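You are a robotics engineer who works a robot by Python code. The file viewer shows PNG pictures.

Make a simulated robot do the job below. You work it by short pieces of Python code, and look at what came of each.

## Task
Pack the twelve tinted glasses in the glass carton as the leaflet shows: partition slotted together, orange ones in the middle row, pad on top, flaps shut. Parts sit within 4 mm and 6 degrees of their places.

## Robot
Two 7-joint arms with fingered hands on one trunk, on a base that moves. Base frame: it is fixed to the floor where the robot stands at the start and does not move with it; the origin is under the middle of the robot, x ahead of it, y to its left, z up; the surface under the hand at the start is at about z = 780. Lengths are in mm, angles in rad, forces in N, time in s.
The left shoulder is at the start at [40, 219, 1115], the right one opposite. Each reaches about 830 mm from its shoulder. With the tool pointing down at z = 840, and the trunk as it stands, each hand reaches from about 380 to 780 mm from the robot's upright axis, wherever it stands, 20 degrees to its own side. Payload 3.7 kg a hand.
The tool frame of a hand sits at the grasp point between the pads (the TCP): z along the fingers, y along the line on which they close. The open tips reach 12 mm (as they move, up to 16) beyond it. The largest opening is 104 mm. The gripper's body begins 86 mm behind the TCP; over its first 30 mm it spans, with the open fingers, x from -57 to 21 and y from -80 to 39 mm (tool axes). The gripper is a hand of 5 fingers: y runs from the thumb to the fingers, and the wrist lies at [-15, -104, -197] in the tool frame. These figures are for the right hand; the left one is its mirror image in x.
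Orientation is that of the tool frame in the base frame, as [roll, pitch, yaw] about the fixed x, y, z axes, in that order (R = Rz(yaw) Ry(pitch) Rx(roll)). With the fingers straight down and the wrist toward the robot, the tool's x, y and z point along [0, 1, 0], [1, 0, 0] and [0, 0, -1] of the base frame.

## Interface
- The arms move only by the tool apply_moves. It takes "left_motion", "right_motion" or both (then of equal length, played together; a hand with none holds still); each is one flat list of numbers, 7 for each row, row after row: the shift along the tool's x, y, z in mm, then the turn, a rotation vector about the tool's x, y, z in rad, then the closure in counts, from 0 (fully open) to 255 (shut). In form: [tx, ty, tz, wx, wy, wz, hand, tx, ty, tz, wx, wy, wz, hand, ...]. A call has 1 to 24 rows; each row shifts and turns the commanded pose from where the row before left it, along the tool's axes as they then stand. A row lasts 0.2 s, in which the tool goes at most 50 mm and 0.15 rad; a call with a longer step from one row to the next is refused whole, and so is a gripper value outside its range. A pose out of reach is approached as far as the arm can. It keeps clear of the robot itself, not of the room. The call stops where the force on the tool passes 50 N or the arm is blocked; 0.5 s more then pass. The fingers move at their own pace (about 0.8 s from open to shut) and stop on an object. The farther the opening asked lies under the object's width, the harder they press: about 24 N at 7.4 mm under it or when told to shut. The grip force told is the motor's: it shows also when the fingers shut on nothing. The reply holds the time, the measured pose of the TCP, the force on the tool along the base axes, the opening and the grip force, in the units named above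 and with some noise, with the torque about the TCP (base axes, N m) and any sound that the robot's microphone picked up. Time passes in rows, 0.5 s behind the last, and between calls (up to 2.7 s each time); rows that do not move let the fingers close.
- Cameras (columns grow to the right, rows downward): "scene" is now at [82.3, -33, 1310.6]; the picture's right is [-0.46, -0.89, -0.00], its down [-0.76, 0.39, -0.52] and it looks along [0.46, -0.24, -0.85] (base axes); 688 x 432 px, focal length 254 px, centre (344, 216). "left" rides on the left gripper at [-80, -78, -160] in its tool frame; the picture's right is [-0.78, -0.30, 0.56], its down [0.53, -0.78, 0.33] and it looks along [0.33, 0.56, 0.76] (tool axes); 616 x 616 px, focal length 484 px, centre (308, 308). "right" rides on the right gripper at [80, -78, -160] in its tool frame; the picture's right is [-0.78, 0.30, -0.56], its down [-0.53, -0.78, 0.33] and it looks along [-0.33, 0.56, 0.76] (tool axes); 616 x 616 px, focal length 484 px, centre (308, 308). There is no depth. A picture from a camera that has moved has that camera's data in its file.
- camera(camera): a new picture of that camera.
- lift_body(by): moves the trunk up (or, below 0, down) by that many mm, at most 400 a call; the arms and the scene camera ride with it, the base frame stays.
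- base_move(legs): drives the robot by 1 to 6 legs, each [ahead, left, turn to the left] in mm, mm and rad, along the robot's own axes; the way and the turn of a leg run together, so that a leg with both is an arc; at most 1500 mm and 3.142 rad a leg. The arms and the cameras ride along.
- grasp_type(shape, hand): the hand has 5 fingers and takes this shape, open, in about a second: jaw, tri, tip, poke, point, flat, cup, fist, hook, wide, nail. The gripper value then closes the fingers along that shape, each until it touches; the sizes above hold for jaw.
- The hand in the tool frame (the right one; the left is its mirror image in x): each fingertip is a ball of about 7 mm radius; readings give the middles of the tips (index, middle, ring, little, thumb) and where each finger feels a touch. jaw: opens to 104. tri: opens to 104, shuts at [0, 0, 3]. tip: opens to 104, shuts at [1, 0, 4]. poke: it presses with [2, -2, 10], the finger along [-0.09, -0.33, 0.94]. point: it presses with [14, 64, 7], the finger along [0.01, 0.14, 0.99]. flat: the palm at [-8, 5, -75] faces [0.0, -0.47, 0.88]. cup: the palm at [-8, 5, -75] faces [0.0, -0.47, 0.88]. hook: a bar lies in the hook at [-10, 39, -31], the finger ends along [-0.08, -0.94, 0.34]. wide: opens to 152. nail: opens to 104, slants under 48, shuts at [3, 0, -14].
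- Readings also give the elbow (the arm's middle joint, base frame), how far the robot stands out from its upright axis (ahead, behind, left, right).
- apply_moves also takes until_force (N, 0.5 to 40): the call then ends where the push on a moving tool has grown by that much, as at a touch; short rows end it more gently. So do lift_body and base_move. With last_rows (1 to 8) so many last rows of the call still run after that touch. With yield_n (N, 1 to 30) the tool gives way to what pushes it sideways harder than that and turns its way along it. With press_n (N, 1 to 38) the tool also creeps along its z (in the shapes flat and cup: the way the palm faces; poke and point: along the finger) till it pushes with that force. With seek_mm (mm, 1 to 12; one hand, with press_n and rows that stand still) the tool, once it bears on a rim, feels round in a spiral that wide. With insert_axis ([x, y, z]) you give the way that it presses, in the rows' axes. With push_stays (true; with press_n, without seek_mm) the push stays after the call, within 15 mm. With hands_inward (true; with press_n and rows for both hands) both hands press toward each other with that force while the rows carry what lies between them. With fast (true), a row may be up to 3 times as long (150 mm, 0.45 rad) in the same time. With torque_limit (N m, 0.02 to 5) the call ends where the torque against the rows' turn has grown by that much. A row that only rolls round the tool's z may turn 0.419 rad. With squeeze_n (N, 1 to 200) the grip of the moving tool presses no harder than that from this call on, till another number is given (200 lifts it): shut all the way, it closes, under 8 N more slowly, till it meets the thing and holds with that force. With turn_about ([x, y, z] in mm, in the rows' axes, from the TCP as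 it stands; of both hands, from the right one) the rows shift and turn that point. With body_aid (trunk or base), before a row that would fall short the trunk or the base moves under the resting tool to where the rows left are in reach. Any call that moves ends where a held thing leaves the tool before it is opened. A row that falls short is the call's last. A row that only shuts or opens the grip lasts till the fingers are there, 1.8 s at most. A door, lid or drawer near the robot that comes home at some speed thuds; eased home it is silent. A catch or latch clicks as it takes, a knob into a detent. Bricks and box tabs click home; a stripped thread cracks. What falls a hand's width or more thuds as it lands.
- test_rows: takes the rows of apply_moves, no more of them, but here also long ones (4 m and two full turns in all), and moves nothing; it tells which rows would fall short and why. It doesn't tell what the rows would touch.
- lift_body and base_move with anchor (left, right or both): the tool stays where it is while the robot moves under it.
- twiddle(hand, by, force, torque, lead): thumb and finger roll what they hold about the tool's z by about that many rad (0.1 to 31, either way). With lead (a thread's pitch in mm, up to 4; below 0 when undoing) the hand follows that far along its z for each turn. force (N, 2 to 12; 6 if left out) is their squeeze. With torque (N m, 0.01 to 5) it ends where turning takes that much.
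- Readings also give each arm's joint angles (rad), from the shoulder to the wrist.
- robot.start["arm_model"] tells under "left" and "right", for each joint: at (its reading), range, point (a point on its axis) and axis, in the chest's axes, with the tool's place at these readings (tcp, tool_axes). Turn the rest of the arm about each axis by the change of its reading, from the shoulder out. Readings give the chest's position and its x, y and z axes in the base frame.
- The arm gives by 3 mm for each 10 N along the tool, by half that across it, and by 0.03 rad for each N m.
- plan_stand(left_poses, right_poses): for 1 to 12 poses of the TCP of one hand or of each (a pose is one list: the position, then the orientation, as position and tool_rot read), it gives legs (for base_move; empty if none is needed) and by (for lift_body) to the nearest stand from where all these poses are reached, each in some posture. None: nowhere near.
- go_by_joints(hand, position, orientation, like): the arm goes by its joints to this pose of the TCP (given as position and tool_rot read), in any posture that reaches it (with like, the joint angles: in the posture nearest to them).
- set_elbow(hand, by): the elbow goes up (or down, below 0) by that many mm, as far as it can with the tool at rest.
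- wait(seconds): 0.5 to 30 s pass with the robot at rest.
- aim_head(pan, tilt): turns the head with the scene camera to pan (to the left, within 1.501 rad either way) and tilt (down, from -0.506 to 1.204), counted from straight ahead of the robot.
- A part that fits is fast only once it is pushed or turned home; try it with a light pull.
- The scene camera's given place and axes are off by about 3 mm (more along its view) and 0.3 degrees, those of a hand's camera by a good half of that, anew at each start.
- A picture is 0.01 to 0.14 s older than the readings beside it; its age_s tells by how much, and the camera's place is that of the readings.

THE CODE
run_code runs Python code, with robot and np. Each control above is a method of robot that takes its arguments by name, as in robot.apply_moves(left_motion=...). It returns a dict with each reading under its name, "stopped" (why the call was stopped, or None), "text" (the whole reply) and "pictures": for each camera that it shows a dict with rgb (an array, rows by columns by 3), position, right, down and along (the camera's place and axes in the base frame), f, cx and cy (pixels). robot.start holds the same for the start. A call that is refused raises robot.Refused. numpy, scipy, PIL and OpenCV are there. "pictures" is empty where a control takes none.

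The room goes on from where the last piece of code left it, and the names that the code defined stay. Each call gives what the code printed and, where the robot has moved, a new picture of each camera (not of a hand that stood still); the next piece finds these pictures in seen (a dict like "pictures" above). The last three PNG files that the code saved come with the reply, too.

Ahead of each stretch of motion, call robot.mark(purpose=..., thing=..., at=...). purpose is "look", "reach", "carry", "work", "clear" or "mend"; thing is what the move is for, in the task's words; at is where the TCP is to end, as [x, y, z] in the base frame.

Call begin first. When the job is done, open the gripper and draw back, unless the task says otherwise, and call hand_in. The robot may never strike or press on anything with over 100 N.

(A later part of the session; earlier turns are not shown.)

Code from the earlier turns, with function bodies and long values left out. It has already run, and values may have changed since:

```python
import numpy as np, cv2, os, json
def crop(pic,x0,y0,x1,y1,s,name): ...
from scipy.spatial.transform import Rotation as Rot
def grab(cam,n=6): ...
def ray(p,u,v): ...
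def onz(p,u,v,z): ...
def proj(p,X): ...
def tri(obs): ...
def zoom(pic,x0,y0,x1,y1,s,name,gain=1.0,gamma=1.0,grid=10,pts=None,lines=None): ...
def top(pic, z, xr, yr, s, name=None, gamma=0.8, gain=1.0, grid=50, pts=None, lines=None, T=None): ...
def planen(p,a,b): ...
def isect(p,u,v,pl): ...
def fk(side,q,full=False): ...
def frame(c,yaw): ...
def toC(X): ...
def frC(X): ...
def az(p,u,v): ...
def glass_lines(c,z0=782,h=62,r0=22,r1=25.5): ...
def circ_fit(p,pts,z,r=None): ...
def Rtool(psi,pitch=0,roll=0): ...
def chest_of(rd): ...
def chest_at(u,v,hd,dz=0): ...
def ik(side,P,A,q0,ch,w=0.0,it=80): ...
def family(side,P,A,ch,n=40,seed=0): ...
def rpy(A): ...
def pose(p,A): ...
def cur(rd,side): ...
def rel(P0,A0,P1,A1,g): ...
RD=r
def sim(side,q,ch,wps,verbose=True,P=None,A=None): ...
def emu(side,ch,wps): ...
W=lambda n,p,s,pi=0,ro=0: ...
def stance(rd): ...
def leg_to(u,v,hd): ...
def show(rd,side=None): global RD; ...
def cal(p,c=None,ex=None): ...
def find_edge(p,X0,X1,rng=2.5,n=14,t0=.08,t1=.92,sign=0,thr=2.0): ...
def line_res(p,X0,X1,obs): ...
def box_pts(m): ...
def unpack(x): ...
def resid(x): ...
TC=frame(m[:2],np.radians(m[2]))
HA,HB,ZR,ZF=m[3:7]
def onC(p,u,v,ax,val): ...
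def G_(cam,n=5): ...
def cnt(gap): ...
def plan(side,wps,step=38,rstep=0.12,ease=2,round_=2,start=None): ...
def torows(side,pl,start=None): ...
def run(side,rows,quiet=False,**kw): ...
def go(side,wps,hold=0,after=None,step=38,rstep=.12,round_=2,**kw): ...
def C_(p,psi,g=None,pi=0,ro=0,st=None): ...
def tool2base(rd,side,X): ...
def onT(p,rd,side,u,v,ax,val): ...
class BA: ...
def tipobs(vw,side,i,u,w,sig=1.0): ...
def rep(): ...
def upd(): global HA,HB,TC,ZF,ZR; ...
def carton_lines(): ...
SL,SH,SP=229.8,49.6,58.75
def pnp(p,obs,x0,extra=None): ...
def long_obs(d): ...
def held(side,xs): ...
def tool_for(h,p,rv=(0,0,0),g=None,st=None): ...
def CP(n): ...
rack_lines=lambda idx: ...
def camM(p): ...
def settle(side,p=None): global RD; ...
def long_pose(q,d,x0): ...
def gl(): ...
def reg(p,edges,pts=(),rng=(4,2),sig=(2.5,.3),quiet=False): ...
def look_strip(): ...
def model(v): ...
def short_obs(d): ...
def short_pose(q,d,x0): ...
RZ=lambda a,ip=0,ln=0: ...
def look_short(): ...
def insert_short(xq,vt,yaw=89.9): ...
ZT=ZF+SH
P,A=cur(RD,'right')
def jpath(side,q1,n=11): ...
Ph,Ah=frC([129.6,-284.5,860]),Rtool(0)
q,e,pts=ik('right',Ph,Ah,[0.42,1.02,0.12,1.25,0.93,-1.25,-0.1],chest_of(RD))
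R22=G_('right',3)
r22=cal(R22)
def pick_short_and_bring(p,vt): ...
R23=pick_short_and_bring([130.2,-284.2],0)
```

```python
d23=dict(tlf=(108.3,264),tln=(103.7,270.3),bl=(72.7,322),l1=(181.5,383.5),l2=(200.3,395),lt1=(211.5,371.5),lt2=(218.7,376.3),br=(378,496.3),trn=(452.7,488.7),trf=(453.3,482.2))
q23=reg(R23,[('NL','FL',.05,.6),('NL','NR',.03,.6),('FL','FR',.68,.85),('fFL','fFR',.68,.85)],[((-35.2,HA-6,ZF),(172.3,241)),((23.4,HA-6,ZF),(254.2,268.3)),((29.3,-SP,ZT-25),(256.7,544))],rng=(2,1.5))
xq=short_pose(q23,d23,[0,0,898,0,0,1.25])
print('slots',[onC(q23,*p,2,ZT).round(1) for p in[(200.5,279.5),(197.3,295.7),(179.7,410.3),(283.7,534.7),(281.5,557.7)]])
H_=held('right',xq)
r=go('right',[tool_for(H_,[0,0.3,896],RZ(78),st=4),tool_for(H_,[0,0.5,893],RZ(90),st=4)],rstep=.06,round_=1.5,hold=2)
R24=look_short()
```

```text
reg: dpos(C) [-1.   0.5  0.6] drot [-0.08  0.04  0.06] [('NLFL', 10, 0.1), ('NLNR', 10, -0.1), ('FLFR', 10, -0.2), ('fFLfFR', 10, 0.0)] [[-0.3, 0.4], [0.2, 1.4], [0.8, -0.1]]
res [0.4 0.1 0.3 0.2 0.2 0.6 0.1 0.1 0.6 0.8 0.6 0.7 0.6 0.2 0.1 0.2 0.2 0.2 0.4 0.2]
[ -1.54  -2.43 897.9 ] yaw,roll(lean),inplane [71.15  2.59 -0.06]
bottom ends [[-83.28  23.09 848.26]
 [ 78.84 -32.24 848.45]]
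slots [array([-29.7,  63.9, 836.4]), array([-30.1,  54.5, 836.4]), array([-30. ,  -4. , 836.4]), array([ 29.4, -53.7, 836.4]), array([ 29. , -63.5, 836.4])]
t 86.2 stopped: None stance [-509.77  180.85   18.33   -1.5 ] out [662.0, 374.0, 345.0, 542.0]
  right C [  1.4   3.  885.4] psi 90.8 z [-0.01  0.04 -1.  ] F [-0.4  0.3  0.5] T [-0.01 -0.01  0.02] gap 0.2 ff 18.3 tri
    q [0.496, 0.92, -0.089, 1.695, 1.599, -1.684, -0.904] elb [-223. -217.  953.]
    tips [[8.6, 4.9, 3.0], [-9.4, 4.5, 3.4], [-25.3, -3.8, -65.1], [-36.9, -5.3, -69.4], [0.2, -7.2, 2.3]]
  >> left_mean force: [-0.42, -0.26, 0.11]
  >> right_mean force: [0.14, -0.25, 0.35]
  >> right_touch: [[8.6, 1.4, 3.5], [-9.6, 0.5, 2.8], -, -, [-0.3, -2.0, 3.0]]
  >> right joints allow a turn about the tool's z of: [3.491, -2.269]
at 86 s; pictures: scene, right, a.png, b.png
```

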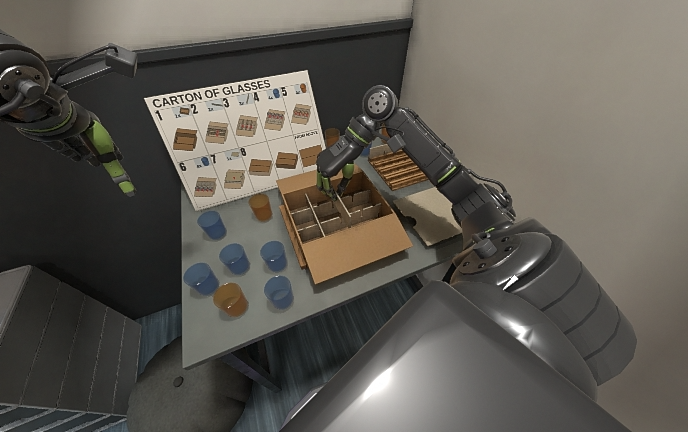

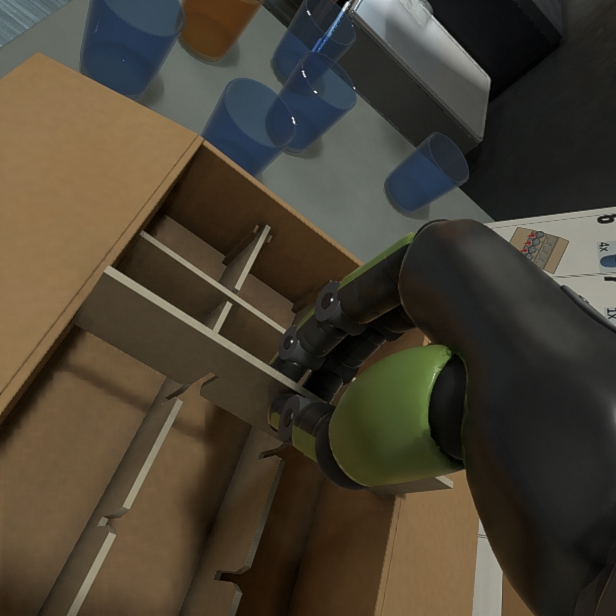

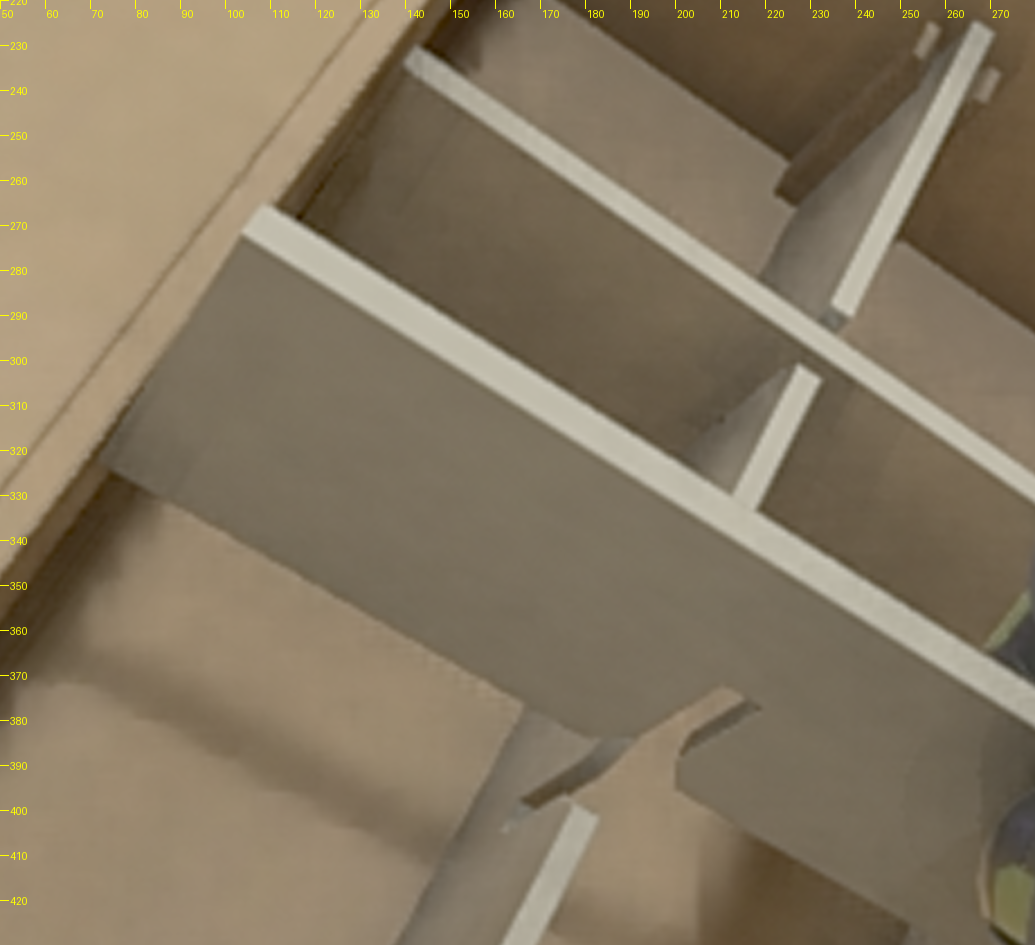

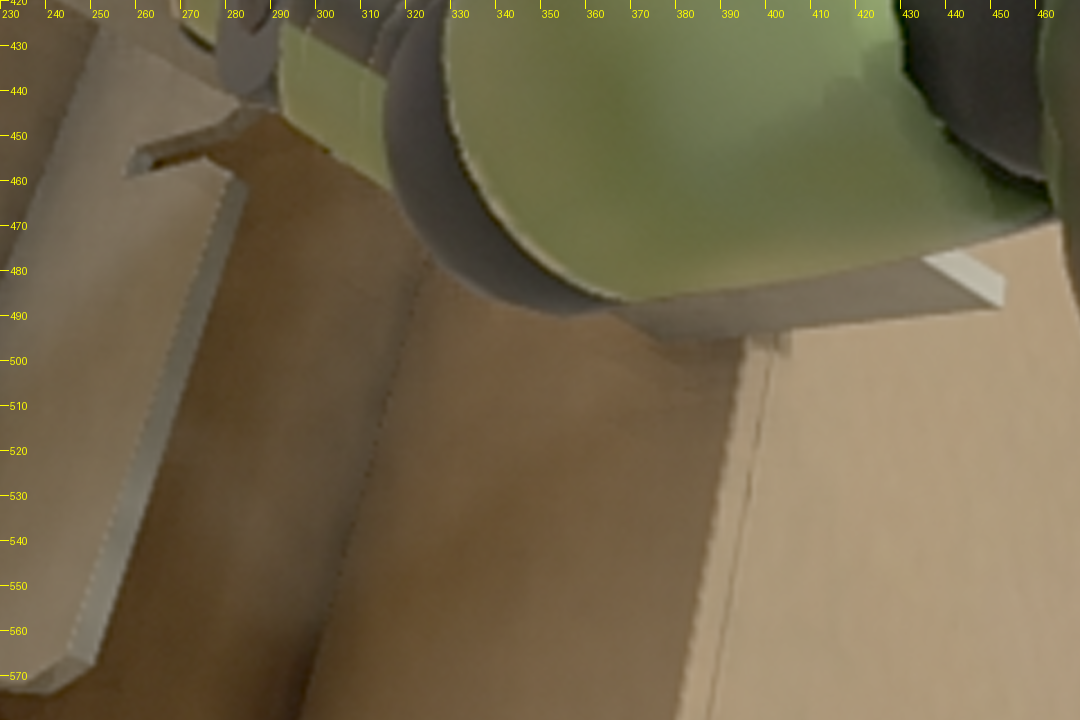

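```python
d24=dict(tlf=(108.2,264.7),tln=(103.5,271),bl=(72.3,322.7),l1=(181.3,383.7),l2=(200,395.2),lt1=(211.3,372),lt2=(218.7,376.8),br=(377.5,496),trn=(452.5,488.7),trf=(453.3,482.2))
q24=reg(R24,[('NL','FL',.05,.6),('NL','NR',.03,.35),('NL','NR',.55,.7),('FL','FR',.6,.75)],[((-35.2,HA-6,ZF),(222,262.7)),((-29.7,115.5,ZT),(268.5,225.7)),((-29.8,64,ZT),(237,289.3)),((-29.8,54.5,ZT),(230,302.5)),((-29.8,-4.1,ZT),(180.3,400.2)),((29.3,-4.7,ZT),(282.7,460)),((29.3,-53.8,ZT),(248.5,566.3))],rng=(2,1.5))
xq=short_pose(q24,d24,[0,0,893,0,0,1.57])
e=Rot.from_rotvec(xq[3:]).as_euler('ZYX',degrees=True)
def insert_short(xq,vt,yaw=89.9):
    H_=held('right',xq)
    r=go('right',[tool_for(H_,[0,vt,xq[2]-4],RZ(yaw),st=2.5),tool_for(H_,[0,vt,876],RZ(yaw),st=3.5),tool_for(H_,[0,vt,835.3],RZ(yaw),st=4.5)],rstep=.012,round_=1,until_force=7)
    return look_short()
if abs(e[0]-90)<2.5 and abs(xq[1])<3: R25=insert_short(xq,0.4,89.7)
```

```text
reg: dpos(C) [-0.4  0.   0.9] drot [-0.05  0.01  0.01] [('NLFL', 10, -0.1), ('NLNR', 10, -0.1), ('NLNR', 9, 0.0), ('FLFR', 8, 0.0)] [[-0.1, -0.0], [0.7, 0.1], [-0.0, -0.1], [0.2, 0.1], [0.5, -0.0], [1.1, -0.7], [-0.6, 0.3]]
res [0.3 0.1 0.3 0.3 0.1 0.9 0.1 0.3 0.4 0.7 0.4 0.7 0.6 0.1 0.3 0.3 0.2 0.2 0.2 0.2]
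[ -0.23   1.25 893.18] yaw,roll(lean),inplane [90.23  0.01  0.28]
bottom ends [[-86.12   0.89 843.99]
 [ 85.17   1.58 843.16]]
t 89.7 stopped: None stance [-509.87  180.84   18.33   -1.5 ] out [662.0, 374.0, 345.0, 535.0]
  right C [  2.9   0.9 827.2] psi 90.4 z [-0.    0.04 -1.  ] F [0.1 0.3 0. ] T [0.01 0.04 0.05] gap 0.2 ff 18.3 tri
    q [0.375, 0.888, -0.093, 1.656, 1.538, -1.585, -1.009] elb [-241. -216.  934.]
    tips [[8.6, 4.9, 3.0], [-9.4, 4.5, 3.4], [-25.3, -3.8, -65.1], [-36.9, -5.3, -69.4], [0.2, -7.2, 2.3]]
  >> right_touch: [[9.0, 0.7, 2.3], [-9.1, 1.5, 2.6], -, -, [-0.3, -1.8, 3.4]]
  >> right joints allow a turn about the tool's z of: [2.094, -2.269]
at 90 s; pictures: scene, right, a.png, b.png
```

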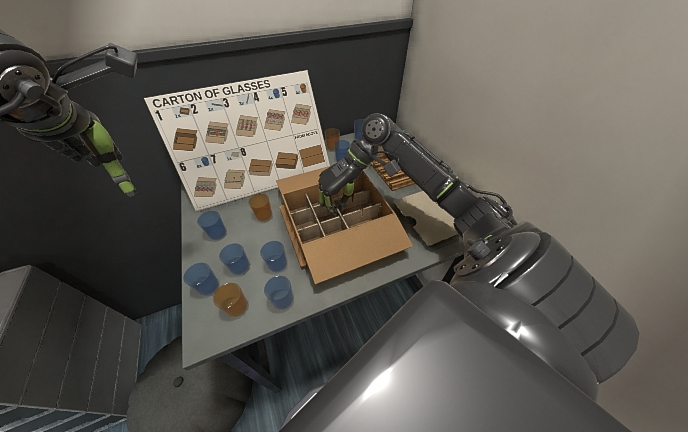

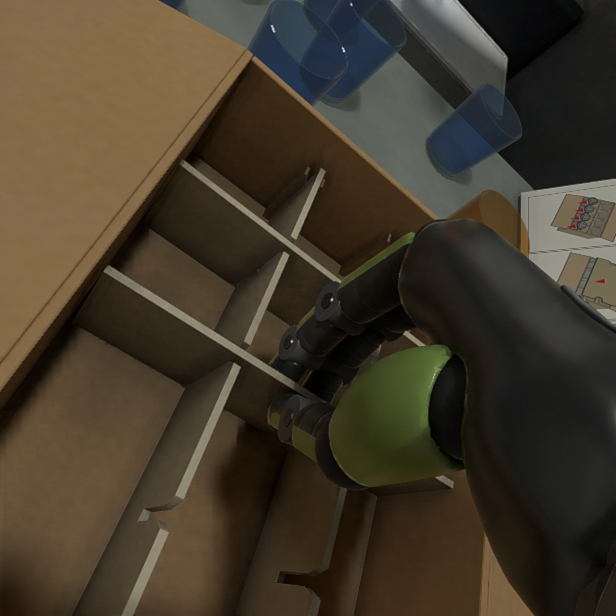

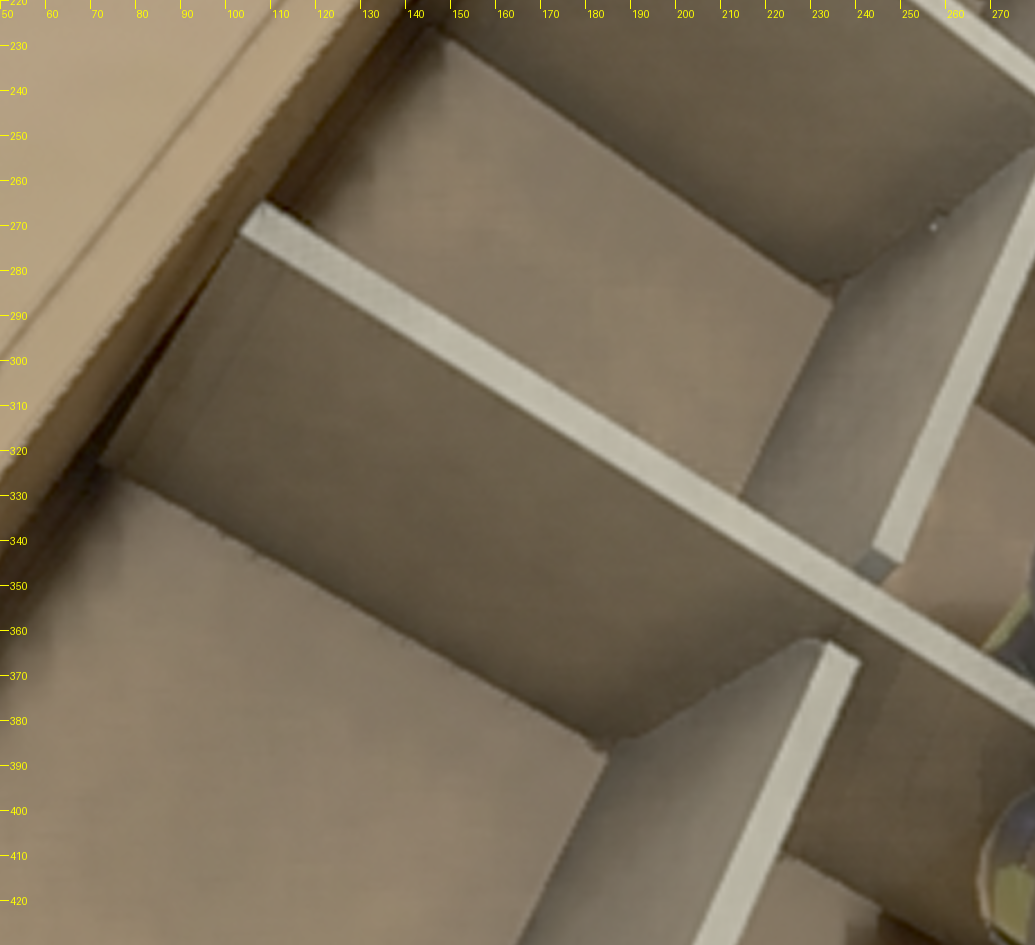

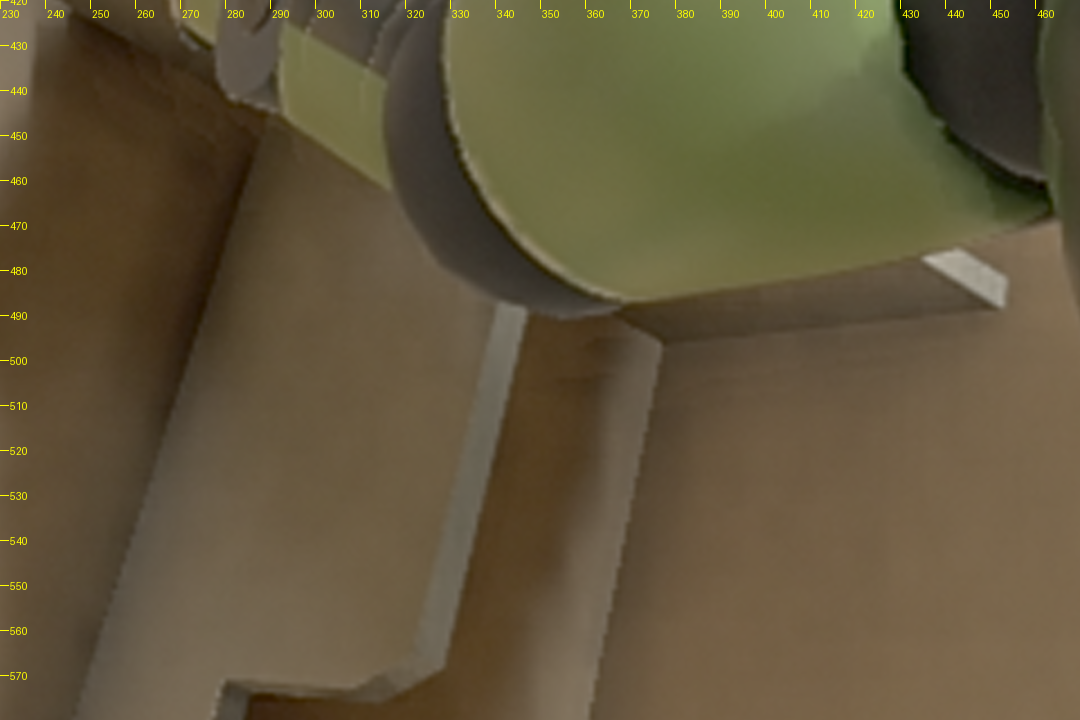

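```python
robot.mark(purpose='clear',thing='second short partition strip',at=[*map(float,frC([3,0,895]))])
run('right',[[0,0,0,0,0,0,cnt(16)]],quiet=True)
P,A=cur(RD,'right')
robot.mark(purpose='reach',thing='third short partition strip',at=[*map(float,frC([201.7,-284.4,832]))])
r=go('right',[(P+[0,0,20],A,cnt(16),14),C_([4,-3,895],88,cnt(16),st=28),C_([195,-275,895],3),C_([201.7,-284.4,875],0,st=22),C_([201.7,-284.4,855],0,st=14)],hold=2,rstep=.135)
R26=G_('right',4);r26=cal(R26)
zoom(r26,0,0,616,616,2,'a.png',gamma=0.55,grid=20,pts=tool2base(RD,'right',RD['right_fingertips']),lines=rack_lines([0]))
```

```text
t 95.8 stopped: None stance [-510.06  180.1    18.33   -1.2 ] out [662.0, 373.0, 345.0, 733.0]
  right C [ 200.4 -283.4  856.6] psi 0.2 z [ 0.    0.01 -1.  ] F [0.6 0.1 0.7] T [0.07 0.   0.05] gap 17.8 ff 0.0 tri
    q [0.836, 0.969, -0.115, 0.805, 0.874, -1.164, -0.265] elb [-183. -213. 1006.]
    tips [[9.3, 14.8, 4.3], [-8.8, 14.5, 4.2], [-24.7, -6.6, -55.3], [-37.2, -9.0, -62.9], [0.1, -15.5, 3.0]]
  >> left_mean force: [0.1, -0.01, 0.09]
  >> right_mean force: [0.01, -0.21, 0.33]
  >> right joints allow a turn about the tool's z of: [1.396, -0.349]
at 96 s; pictures: scene, right, a.png
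```

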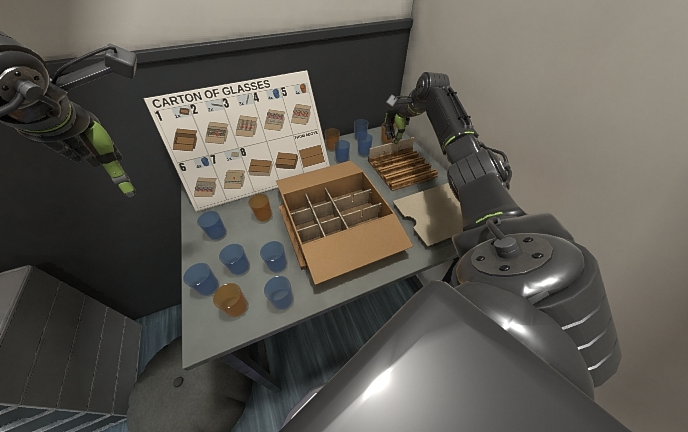

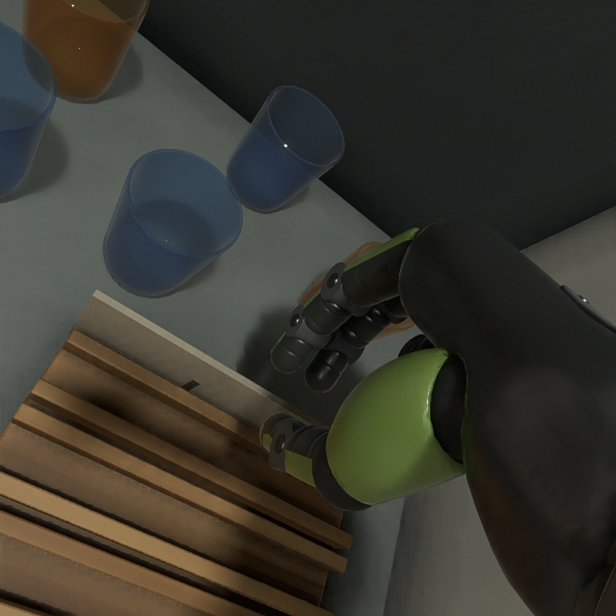

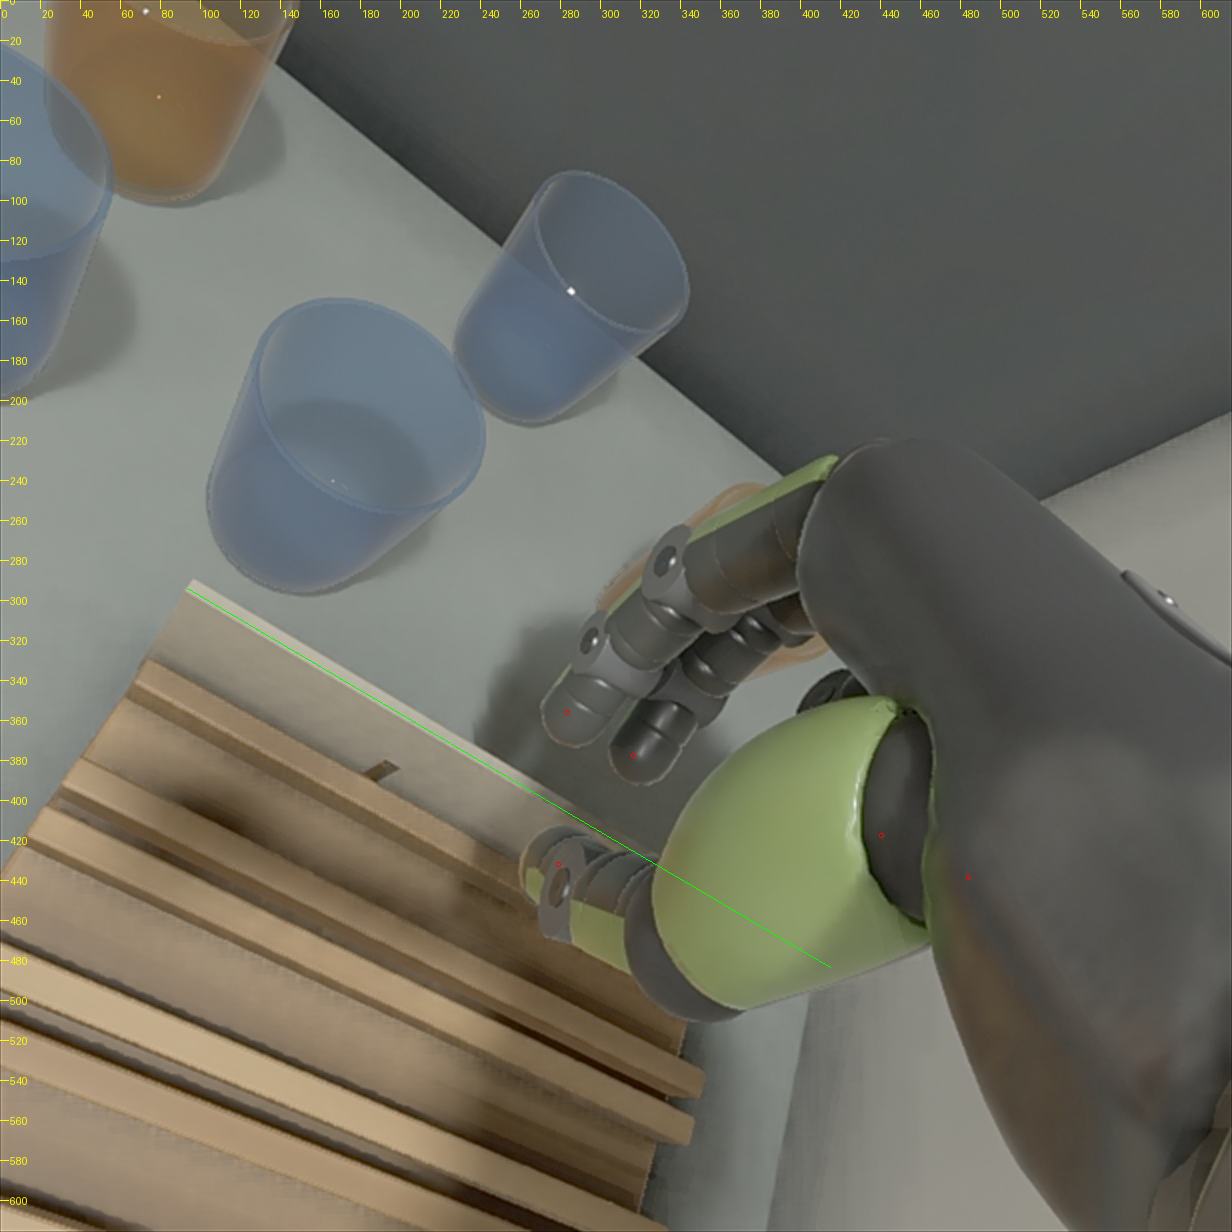

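```python
R27=pick_short_and_bring([201.7,-284.2],-58.4)
```

```text
t 97.5 stopped: None stance [-510.06  180.1    18.33   -1.2 ] out [662.0, 373.0, 345.0, 735.0]
  right C [ 201.8 -285.   832.8] psi 0.2 z [ 0.    0.01 -1.  ] F [-0.8  0.4  0.5] T [-0.01 -0.01  0.02] gap 17.8 ff 0.1 tri
    q [0.82, 0.948, -0.112, 0.752, 0.878, -1.108, -0.298] elb [-185. -211.  999.]
    tips [[9.3, 14.8, 4.3], [-8.8, 14.5, 4.2], [-24.7, -6.6, -55.3], [-37.2, -9.0, -62.9], [0.1, -15.5, 3.0]]
  >> right joints allow a turn about the tool's z of: [1.396, -0.349]
t 103.4 stopped: None stance [-511.27  180.72   18.33   -1.1 ] out [662.0, 373.0, 345.0, 560.0]
  right C [  0.1 -55.7 888.4] psi 71.7 z [-0.   -0.01 -1.  ] F [-0.1 -0.3  0.4] T [-0.02 -0.02 -0.03] gap 1.2 ff 18.4 tri
    q [0.246, 1.019, 0.157, 1.794, 1.522, -1.587, -0.695] elb [-265. -251.  958.]
    tips [[8.0, 6.3, 4.3], [-9.2, 5.8, 4.1], [-25.1, -4.2, -64.7], [-37.7, -6.6, -69.5], [0.0, -7.4, 2.0]]
  >> left_mean force: [0.28, 0.42, 0.04]
  >> right_mean force: [0.33, 0.12, -0.01]
  >> right_touch: [[8.1, 0.7, 3.8], [-8.9, 1.1, 3.6], -, -, [-0.4, -2.2, 1.9]]
  >> right joints allow a turn about the tool's z of: [1.92, -2.618]
at 103 s; pictures: scene, right, a.png, b.png
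```

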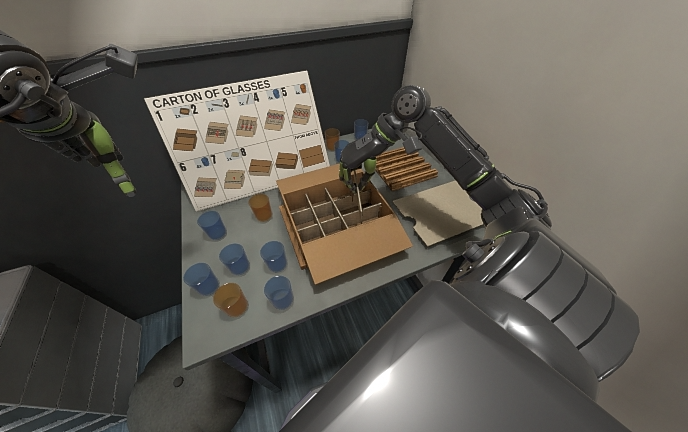

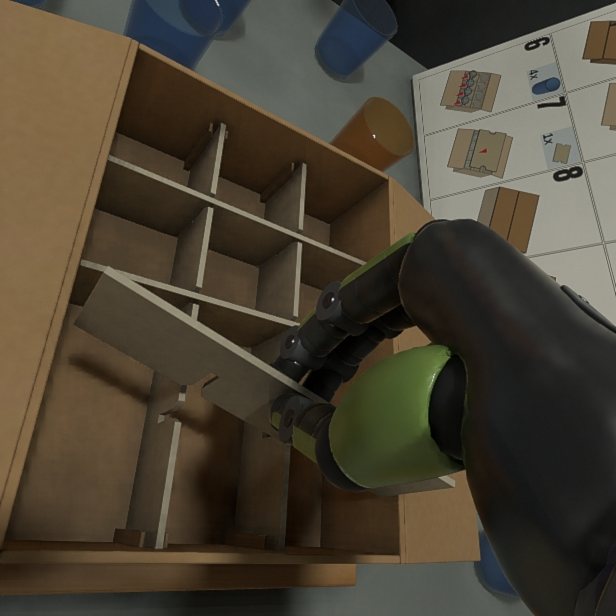

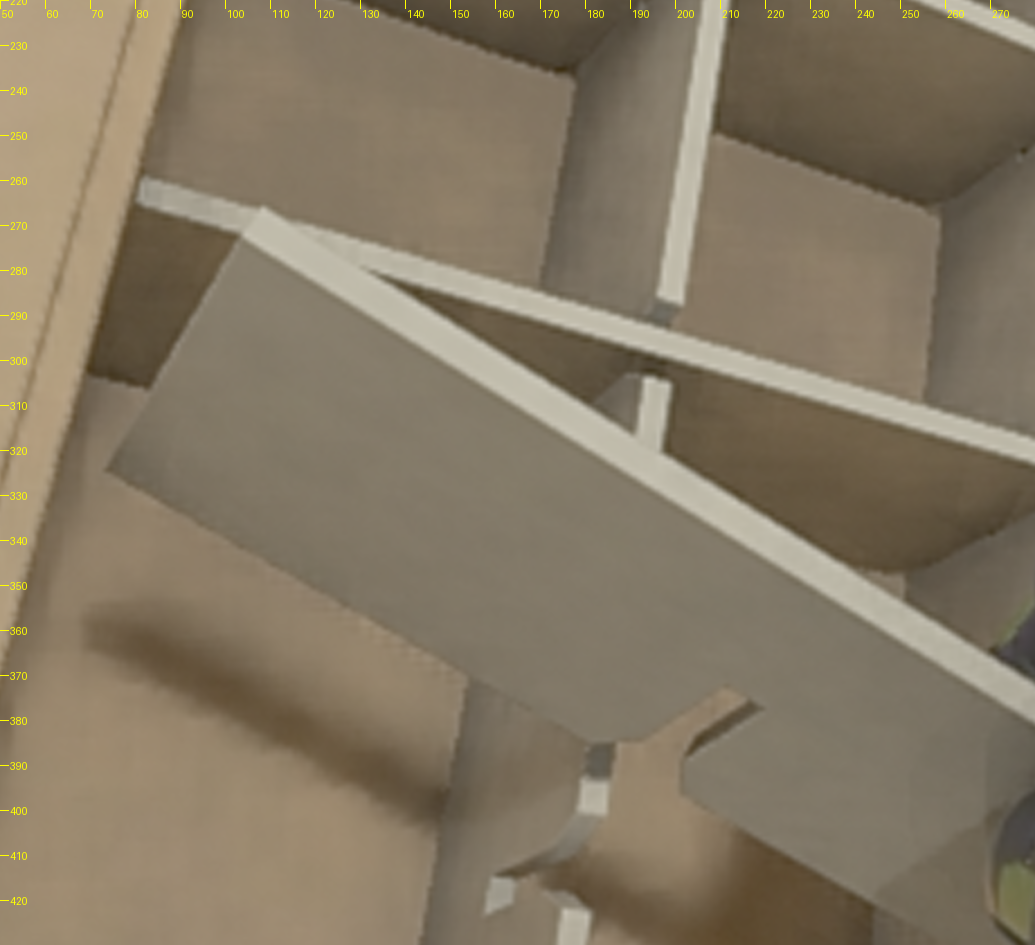

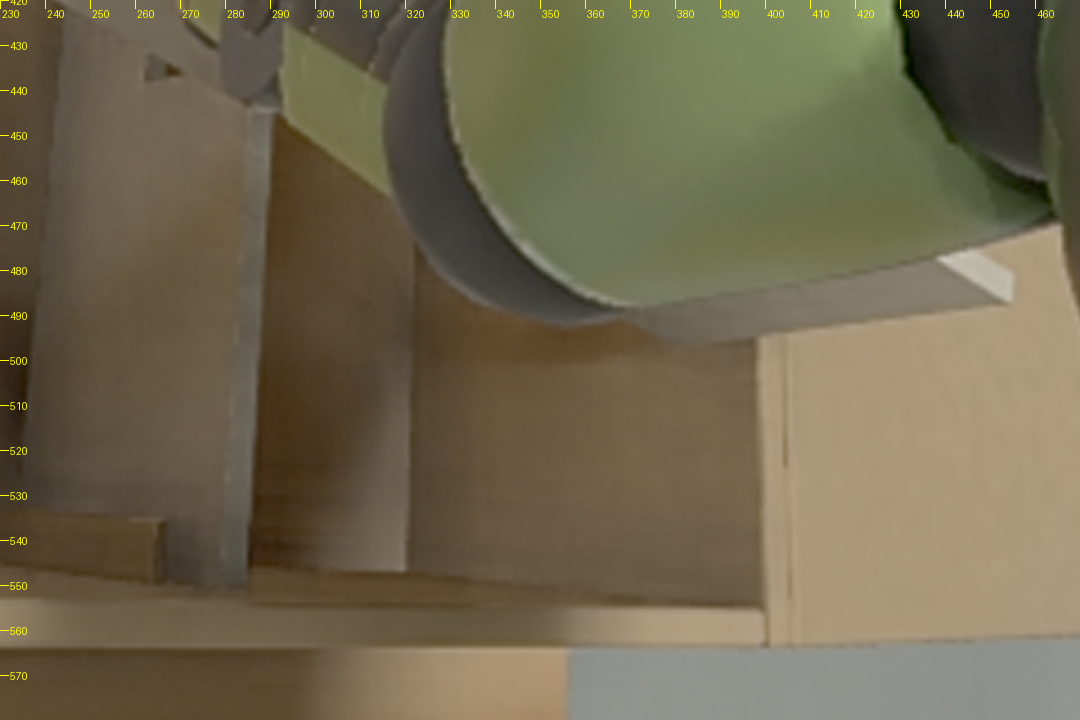

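```python
d27=dict(tlf=(108.3,265.3),tln=(103.7,271.7),bl=(73.3,324.3),l1=(182,385),l2=(201,396),lt1=(212,372.5),lt2=(219.7,377.3),br=(380,496.3),trn=(454.7,487.2),trf=(455.2,480.7))
q27=reg(R27,[('NL','FL',.05,.9),('NL','NR',.03,.9),('FL','FR',.88,.97),('fFL','fFR',.88,.97),('FR','NR',.1,.9)],[((HB,-HA,ZR),(399.7,554.7)),((HB,-HA,ZF),(320.3,546.7)),((-29.8,5.3,ZT),(199,287.3)),((-29.8,-4.1,ZT),(196,304))],rng=(2,1.5))
xq=short_pose(q27,d27,[0,-58,898,0,0,1.25])
print('slots',[onC(q27,*p,2,ZT).round(1) for p in[(181.5,400.5),(178,421.7)]])
H_=held('right',xq)
r=go('right',[tool_for(H_,[0,-58.0,896],RZ(78),st=4),tool_for(H_,[0,-58.4,893],RZ(89.7),st=4)],rstep=.06,round_=1.5,hold=2)
R28=look_short()
```

```text
reg: dpos(C) [-4.2 -2.3  1.2] drot [ 0.62 -0.35 -0.27] [('NLNR', 7, -0.1), ('FLFR', 10, -0.4), ('fFLfFR', 10, 0.2), ('FRNR', 8, 0.1)] [[0.6, -0.4], [0.4, 1.0], [0.1, -0.5], [0.7, -0.7]]
res [0.4 0.2 0.3 0.2 0.1 0.5 0.1 0.1 0.4 0.5 0.4 0.5 0.9 0.1 0.1 0.2 0.2 0.1 0.3 0.1]
[ -2.75 -57.59 898.93] yaw,roll(lean),inplane [70.92  2.65 -1.08]
bottom ends [[-83.57 -32.14 847.78]
 [ 78.34 -87.98 851.01]]
slots [array([-30.4, -54.1, 836.4]), array([-30.6, -63.9, 836.4])]
t 106.3 stopped: None stance [-511.58  180.77   18.33   -1.1 ] out [662.0, 374.0, 345.0, 562.0]
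  right C [  3.7 -56.6 883.1] psi 90.3 z [-0.01  0.04 -1.  ] F [-2.  -0.9 -0.4] T [-0.    0.02 -0.03] gap 1.1 ff 17.7 tri
    q [0.408, 0.99, 0.028, 1.6, 1.649, -1.731, -1.038] elb [-239. -241.  960.]
    tips [[8.0, 6.3, 4.3], [-9.0, 5.5, 2.4], [-25.1, -4.2, -64.7], [-37.7, -6.6, -69.5], [0.0, -7.4, 2.0]]
  >> left_mean force: [-0.01, -0.12, 0.08]
  >> right_mean force: [-1.31, 0.39, 0.45]
  >> right_touch: [[8.8, 0.8, 2.7], [-9.8, 1.1, 3.1], -, -, [-0.6, -2.1, 2.7]]
  >> right joints allow a turn about the tool's z of: [3.665, -2.094]
at 106 s; pictures: scene, right, a.png, b.png
```

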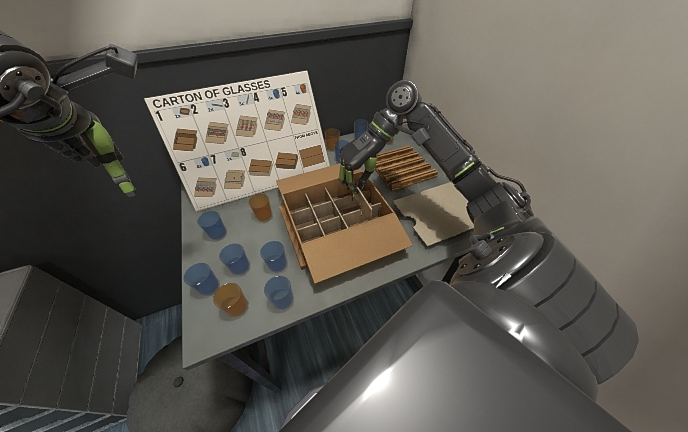

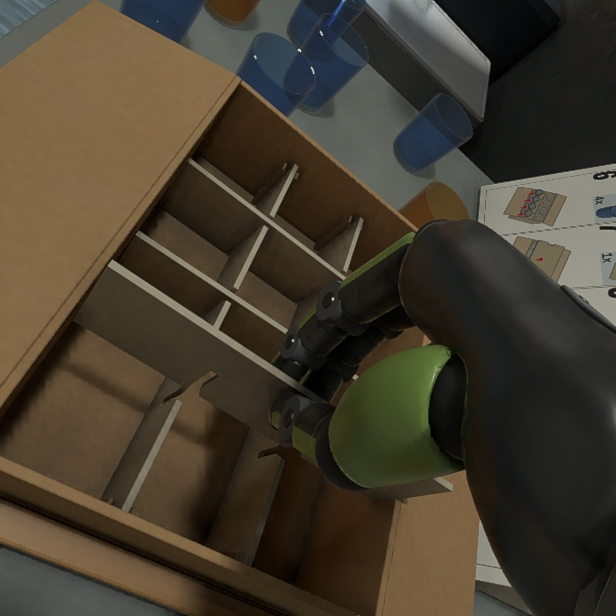

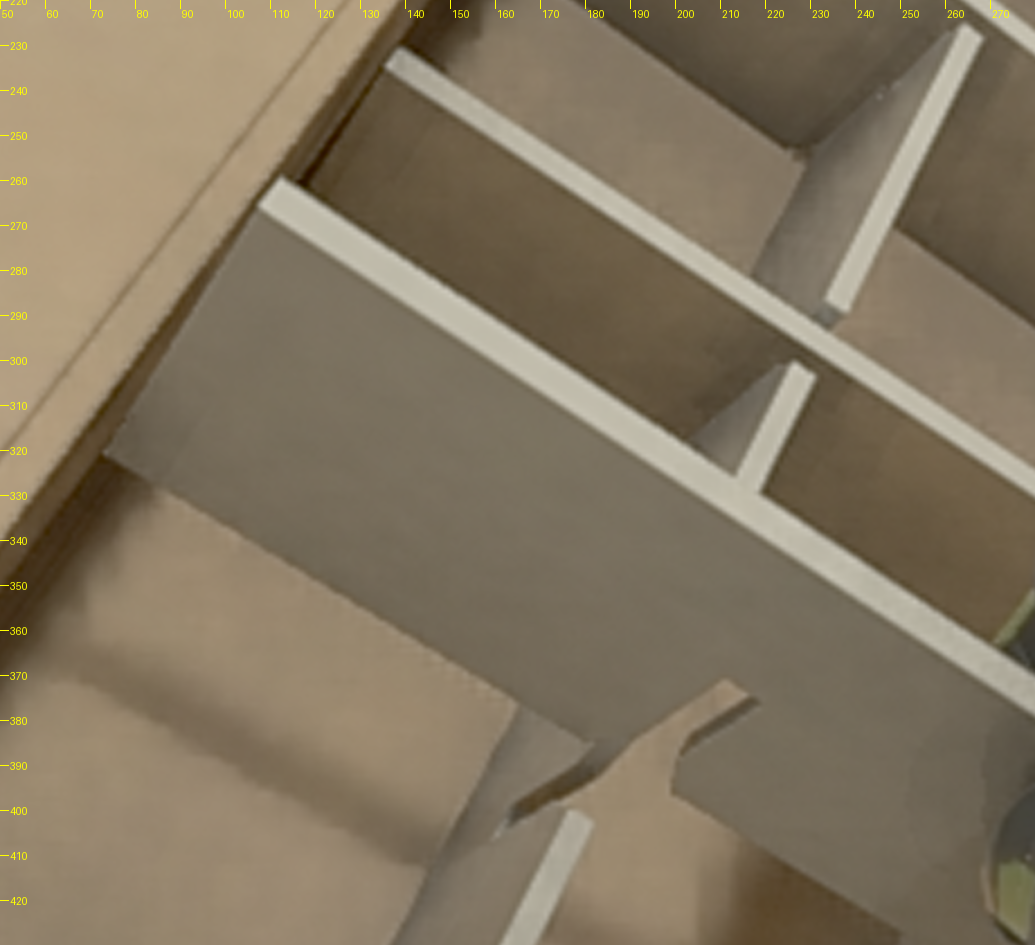

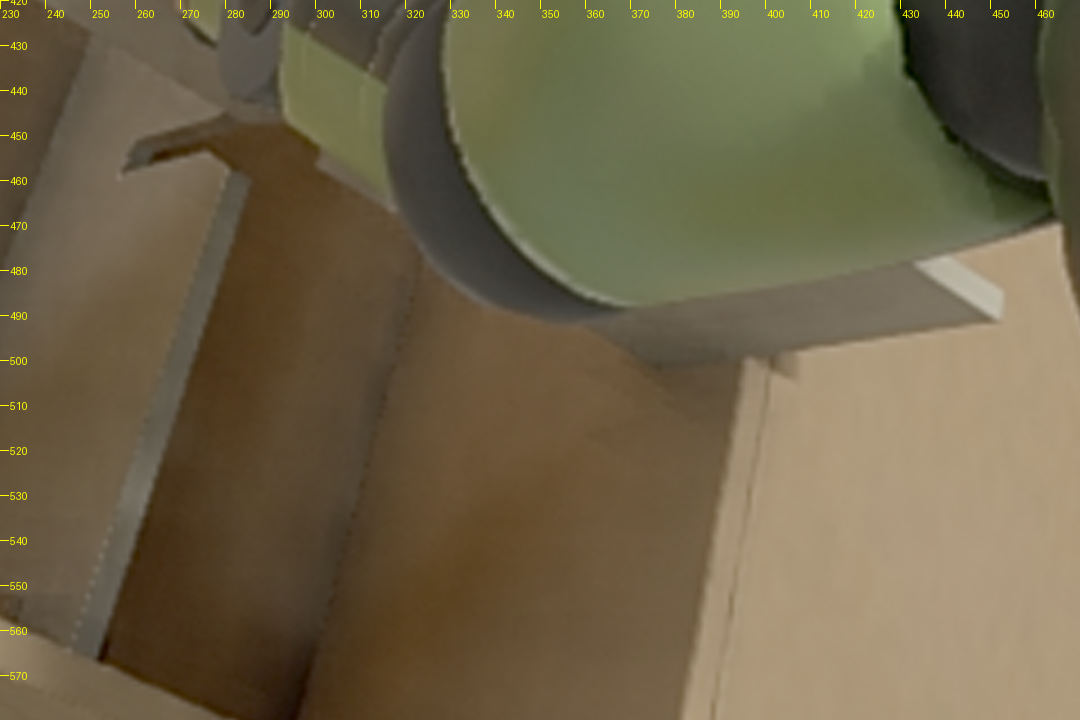

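```python
d28=dict(tlf=(112,259),tln=(107.2,265.3),bl=(73,320.5),l1=(181.5,385),l2=(199,396),lt1=(211.3,370.7),lt2=(218.7,375.7),br=(376.5,502),trn=(452.2,491.3),trf=(453,484.7))
q28=reg(R28,[('NL','FL',.05,.9),('NL','NR',.03,.55),('NL','NR',.8,.95),('FL','FR',.85,.95),('FR','NR',.1,.9)],[((-29.8,54.5,ZT),(265.7,226.7)),((-29.8,5.3,ZT),(236,288.3)),((-29.8,-4.1,ZT),(228.7,301.7)),((-29.8,-63,ZT),(179,401.3)),((29.3,-63.5,ZT),(283,458.3))],rng=(2,1.5))
xq=short_pose(q28,d28,[0,-58,893,0,0,1.57])
e=Rot.from_rotvec(xq[3:]).as_euler('ZYX',degrees=True)
if abs(e[0]-90)<2.5 and abs(xq[1]+58.4)<3 and abs(e[2])<3: R29=insert_short(xq,-58.3,89.7)
```

```text
reg: dpos(C) [-1.5  1.5  0.7] drot [-0.36  0.08 -0.11] [('NLFL', 6, -0.2), ('NLNR', 10, 0.1), ('FLFR', 10, 0.0), ('FRNR', 1, 0.6)] [[0.2, -1.5], [-1.0, -1.0], [-0.4, -0.9], [-0.4, -0.8], [0.6, 0.4]]
res [0.3 0.3 0.3 0.  0.2 0.3 1.  0.4 0.2 0.5 0.2 0.8 0.5 0.2 0.2 0.2 0.3 0.2 0.2 0.1]
[  1.14 -55.73 891.54] yaw,roll(lean),inplane [88.34  2.6   0.47]
bottom ends [[-84.94 -55.45 842.69]
 [ 86.28 -60.49 841.29]]
t 110.3 stopped: None stance [-511.51  180.98   18.33   -1.  ] out [662.0, 374.0, 345.0, 561.0]
  right C [  2.3 -58.5 827.7] psi 91.8 z [-0.01  0.08 -1.  ] F [0.1 0.7 1.4] T [0.05 0.01 0.03] gap 1.3 ff 17.6 tri
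    q [0.295, 0.937, 0.047, 1.534, 1.625, -1.662, -1.194] elb [-256. -234.  943.]
    tips [[8.0, 6.3, 4.3], [-8.7, 5.9, 2.8], [-25.1, -4.2, -64.7], [-37.7, -6.6, -69.5], [0.0, -7.4, 2.0]]
  >> right_touch: [[8.1, 1.2, 2.7], [-9.2, 1.2, 2.7], -, -, [-0.3, -2.6, 2.8]]
  >> right joints allow a turn about the tool's z of: [2.443, -2.094]
at 110 s; pictures: scene, right, a.png, b.png
```

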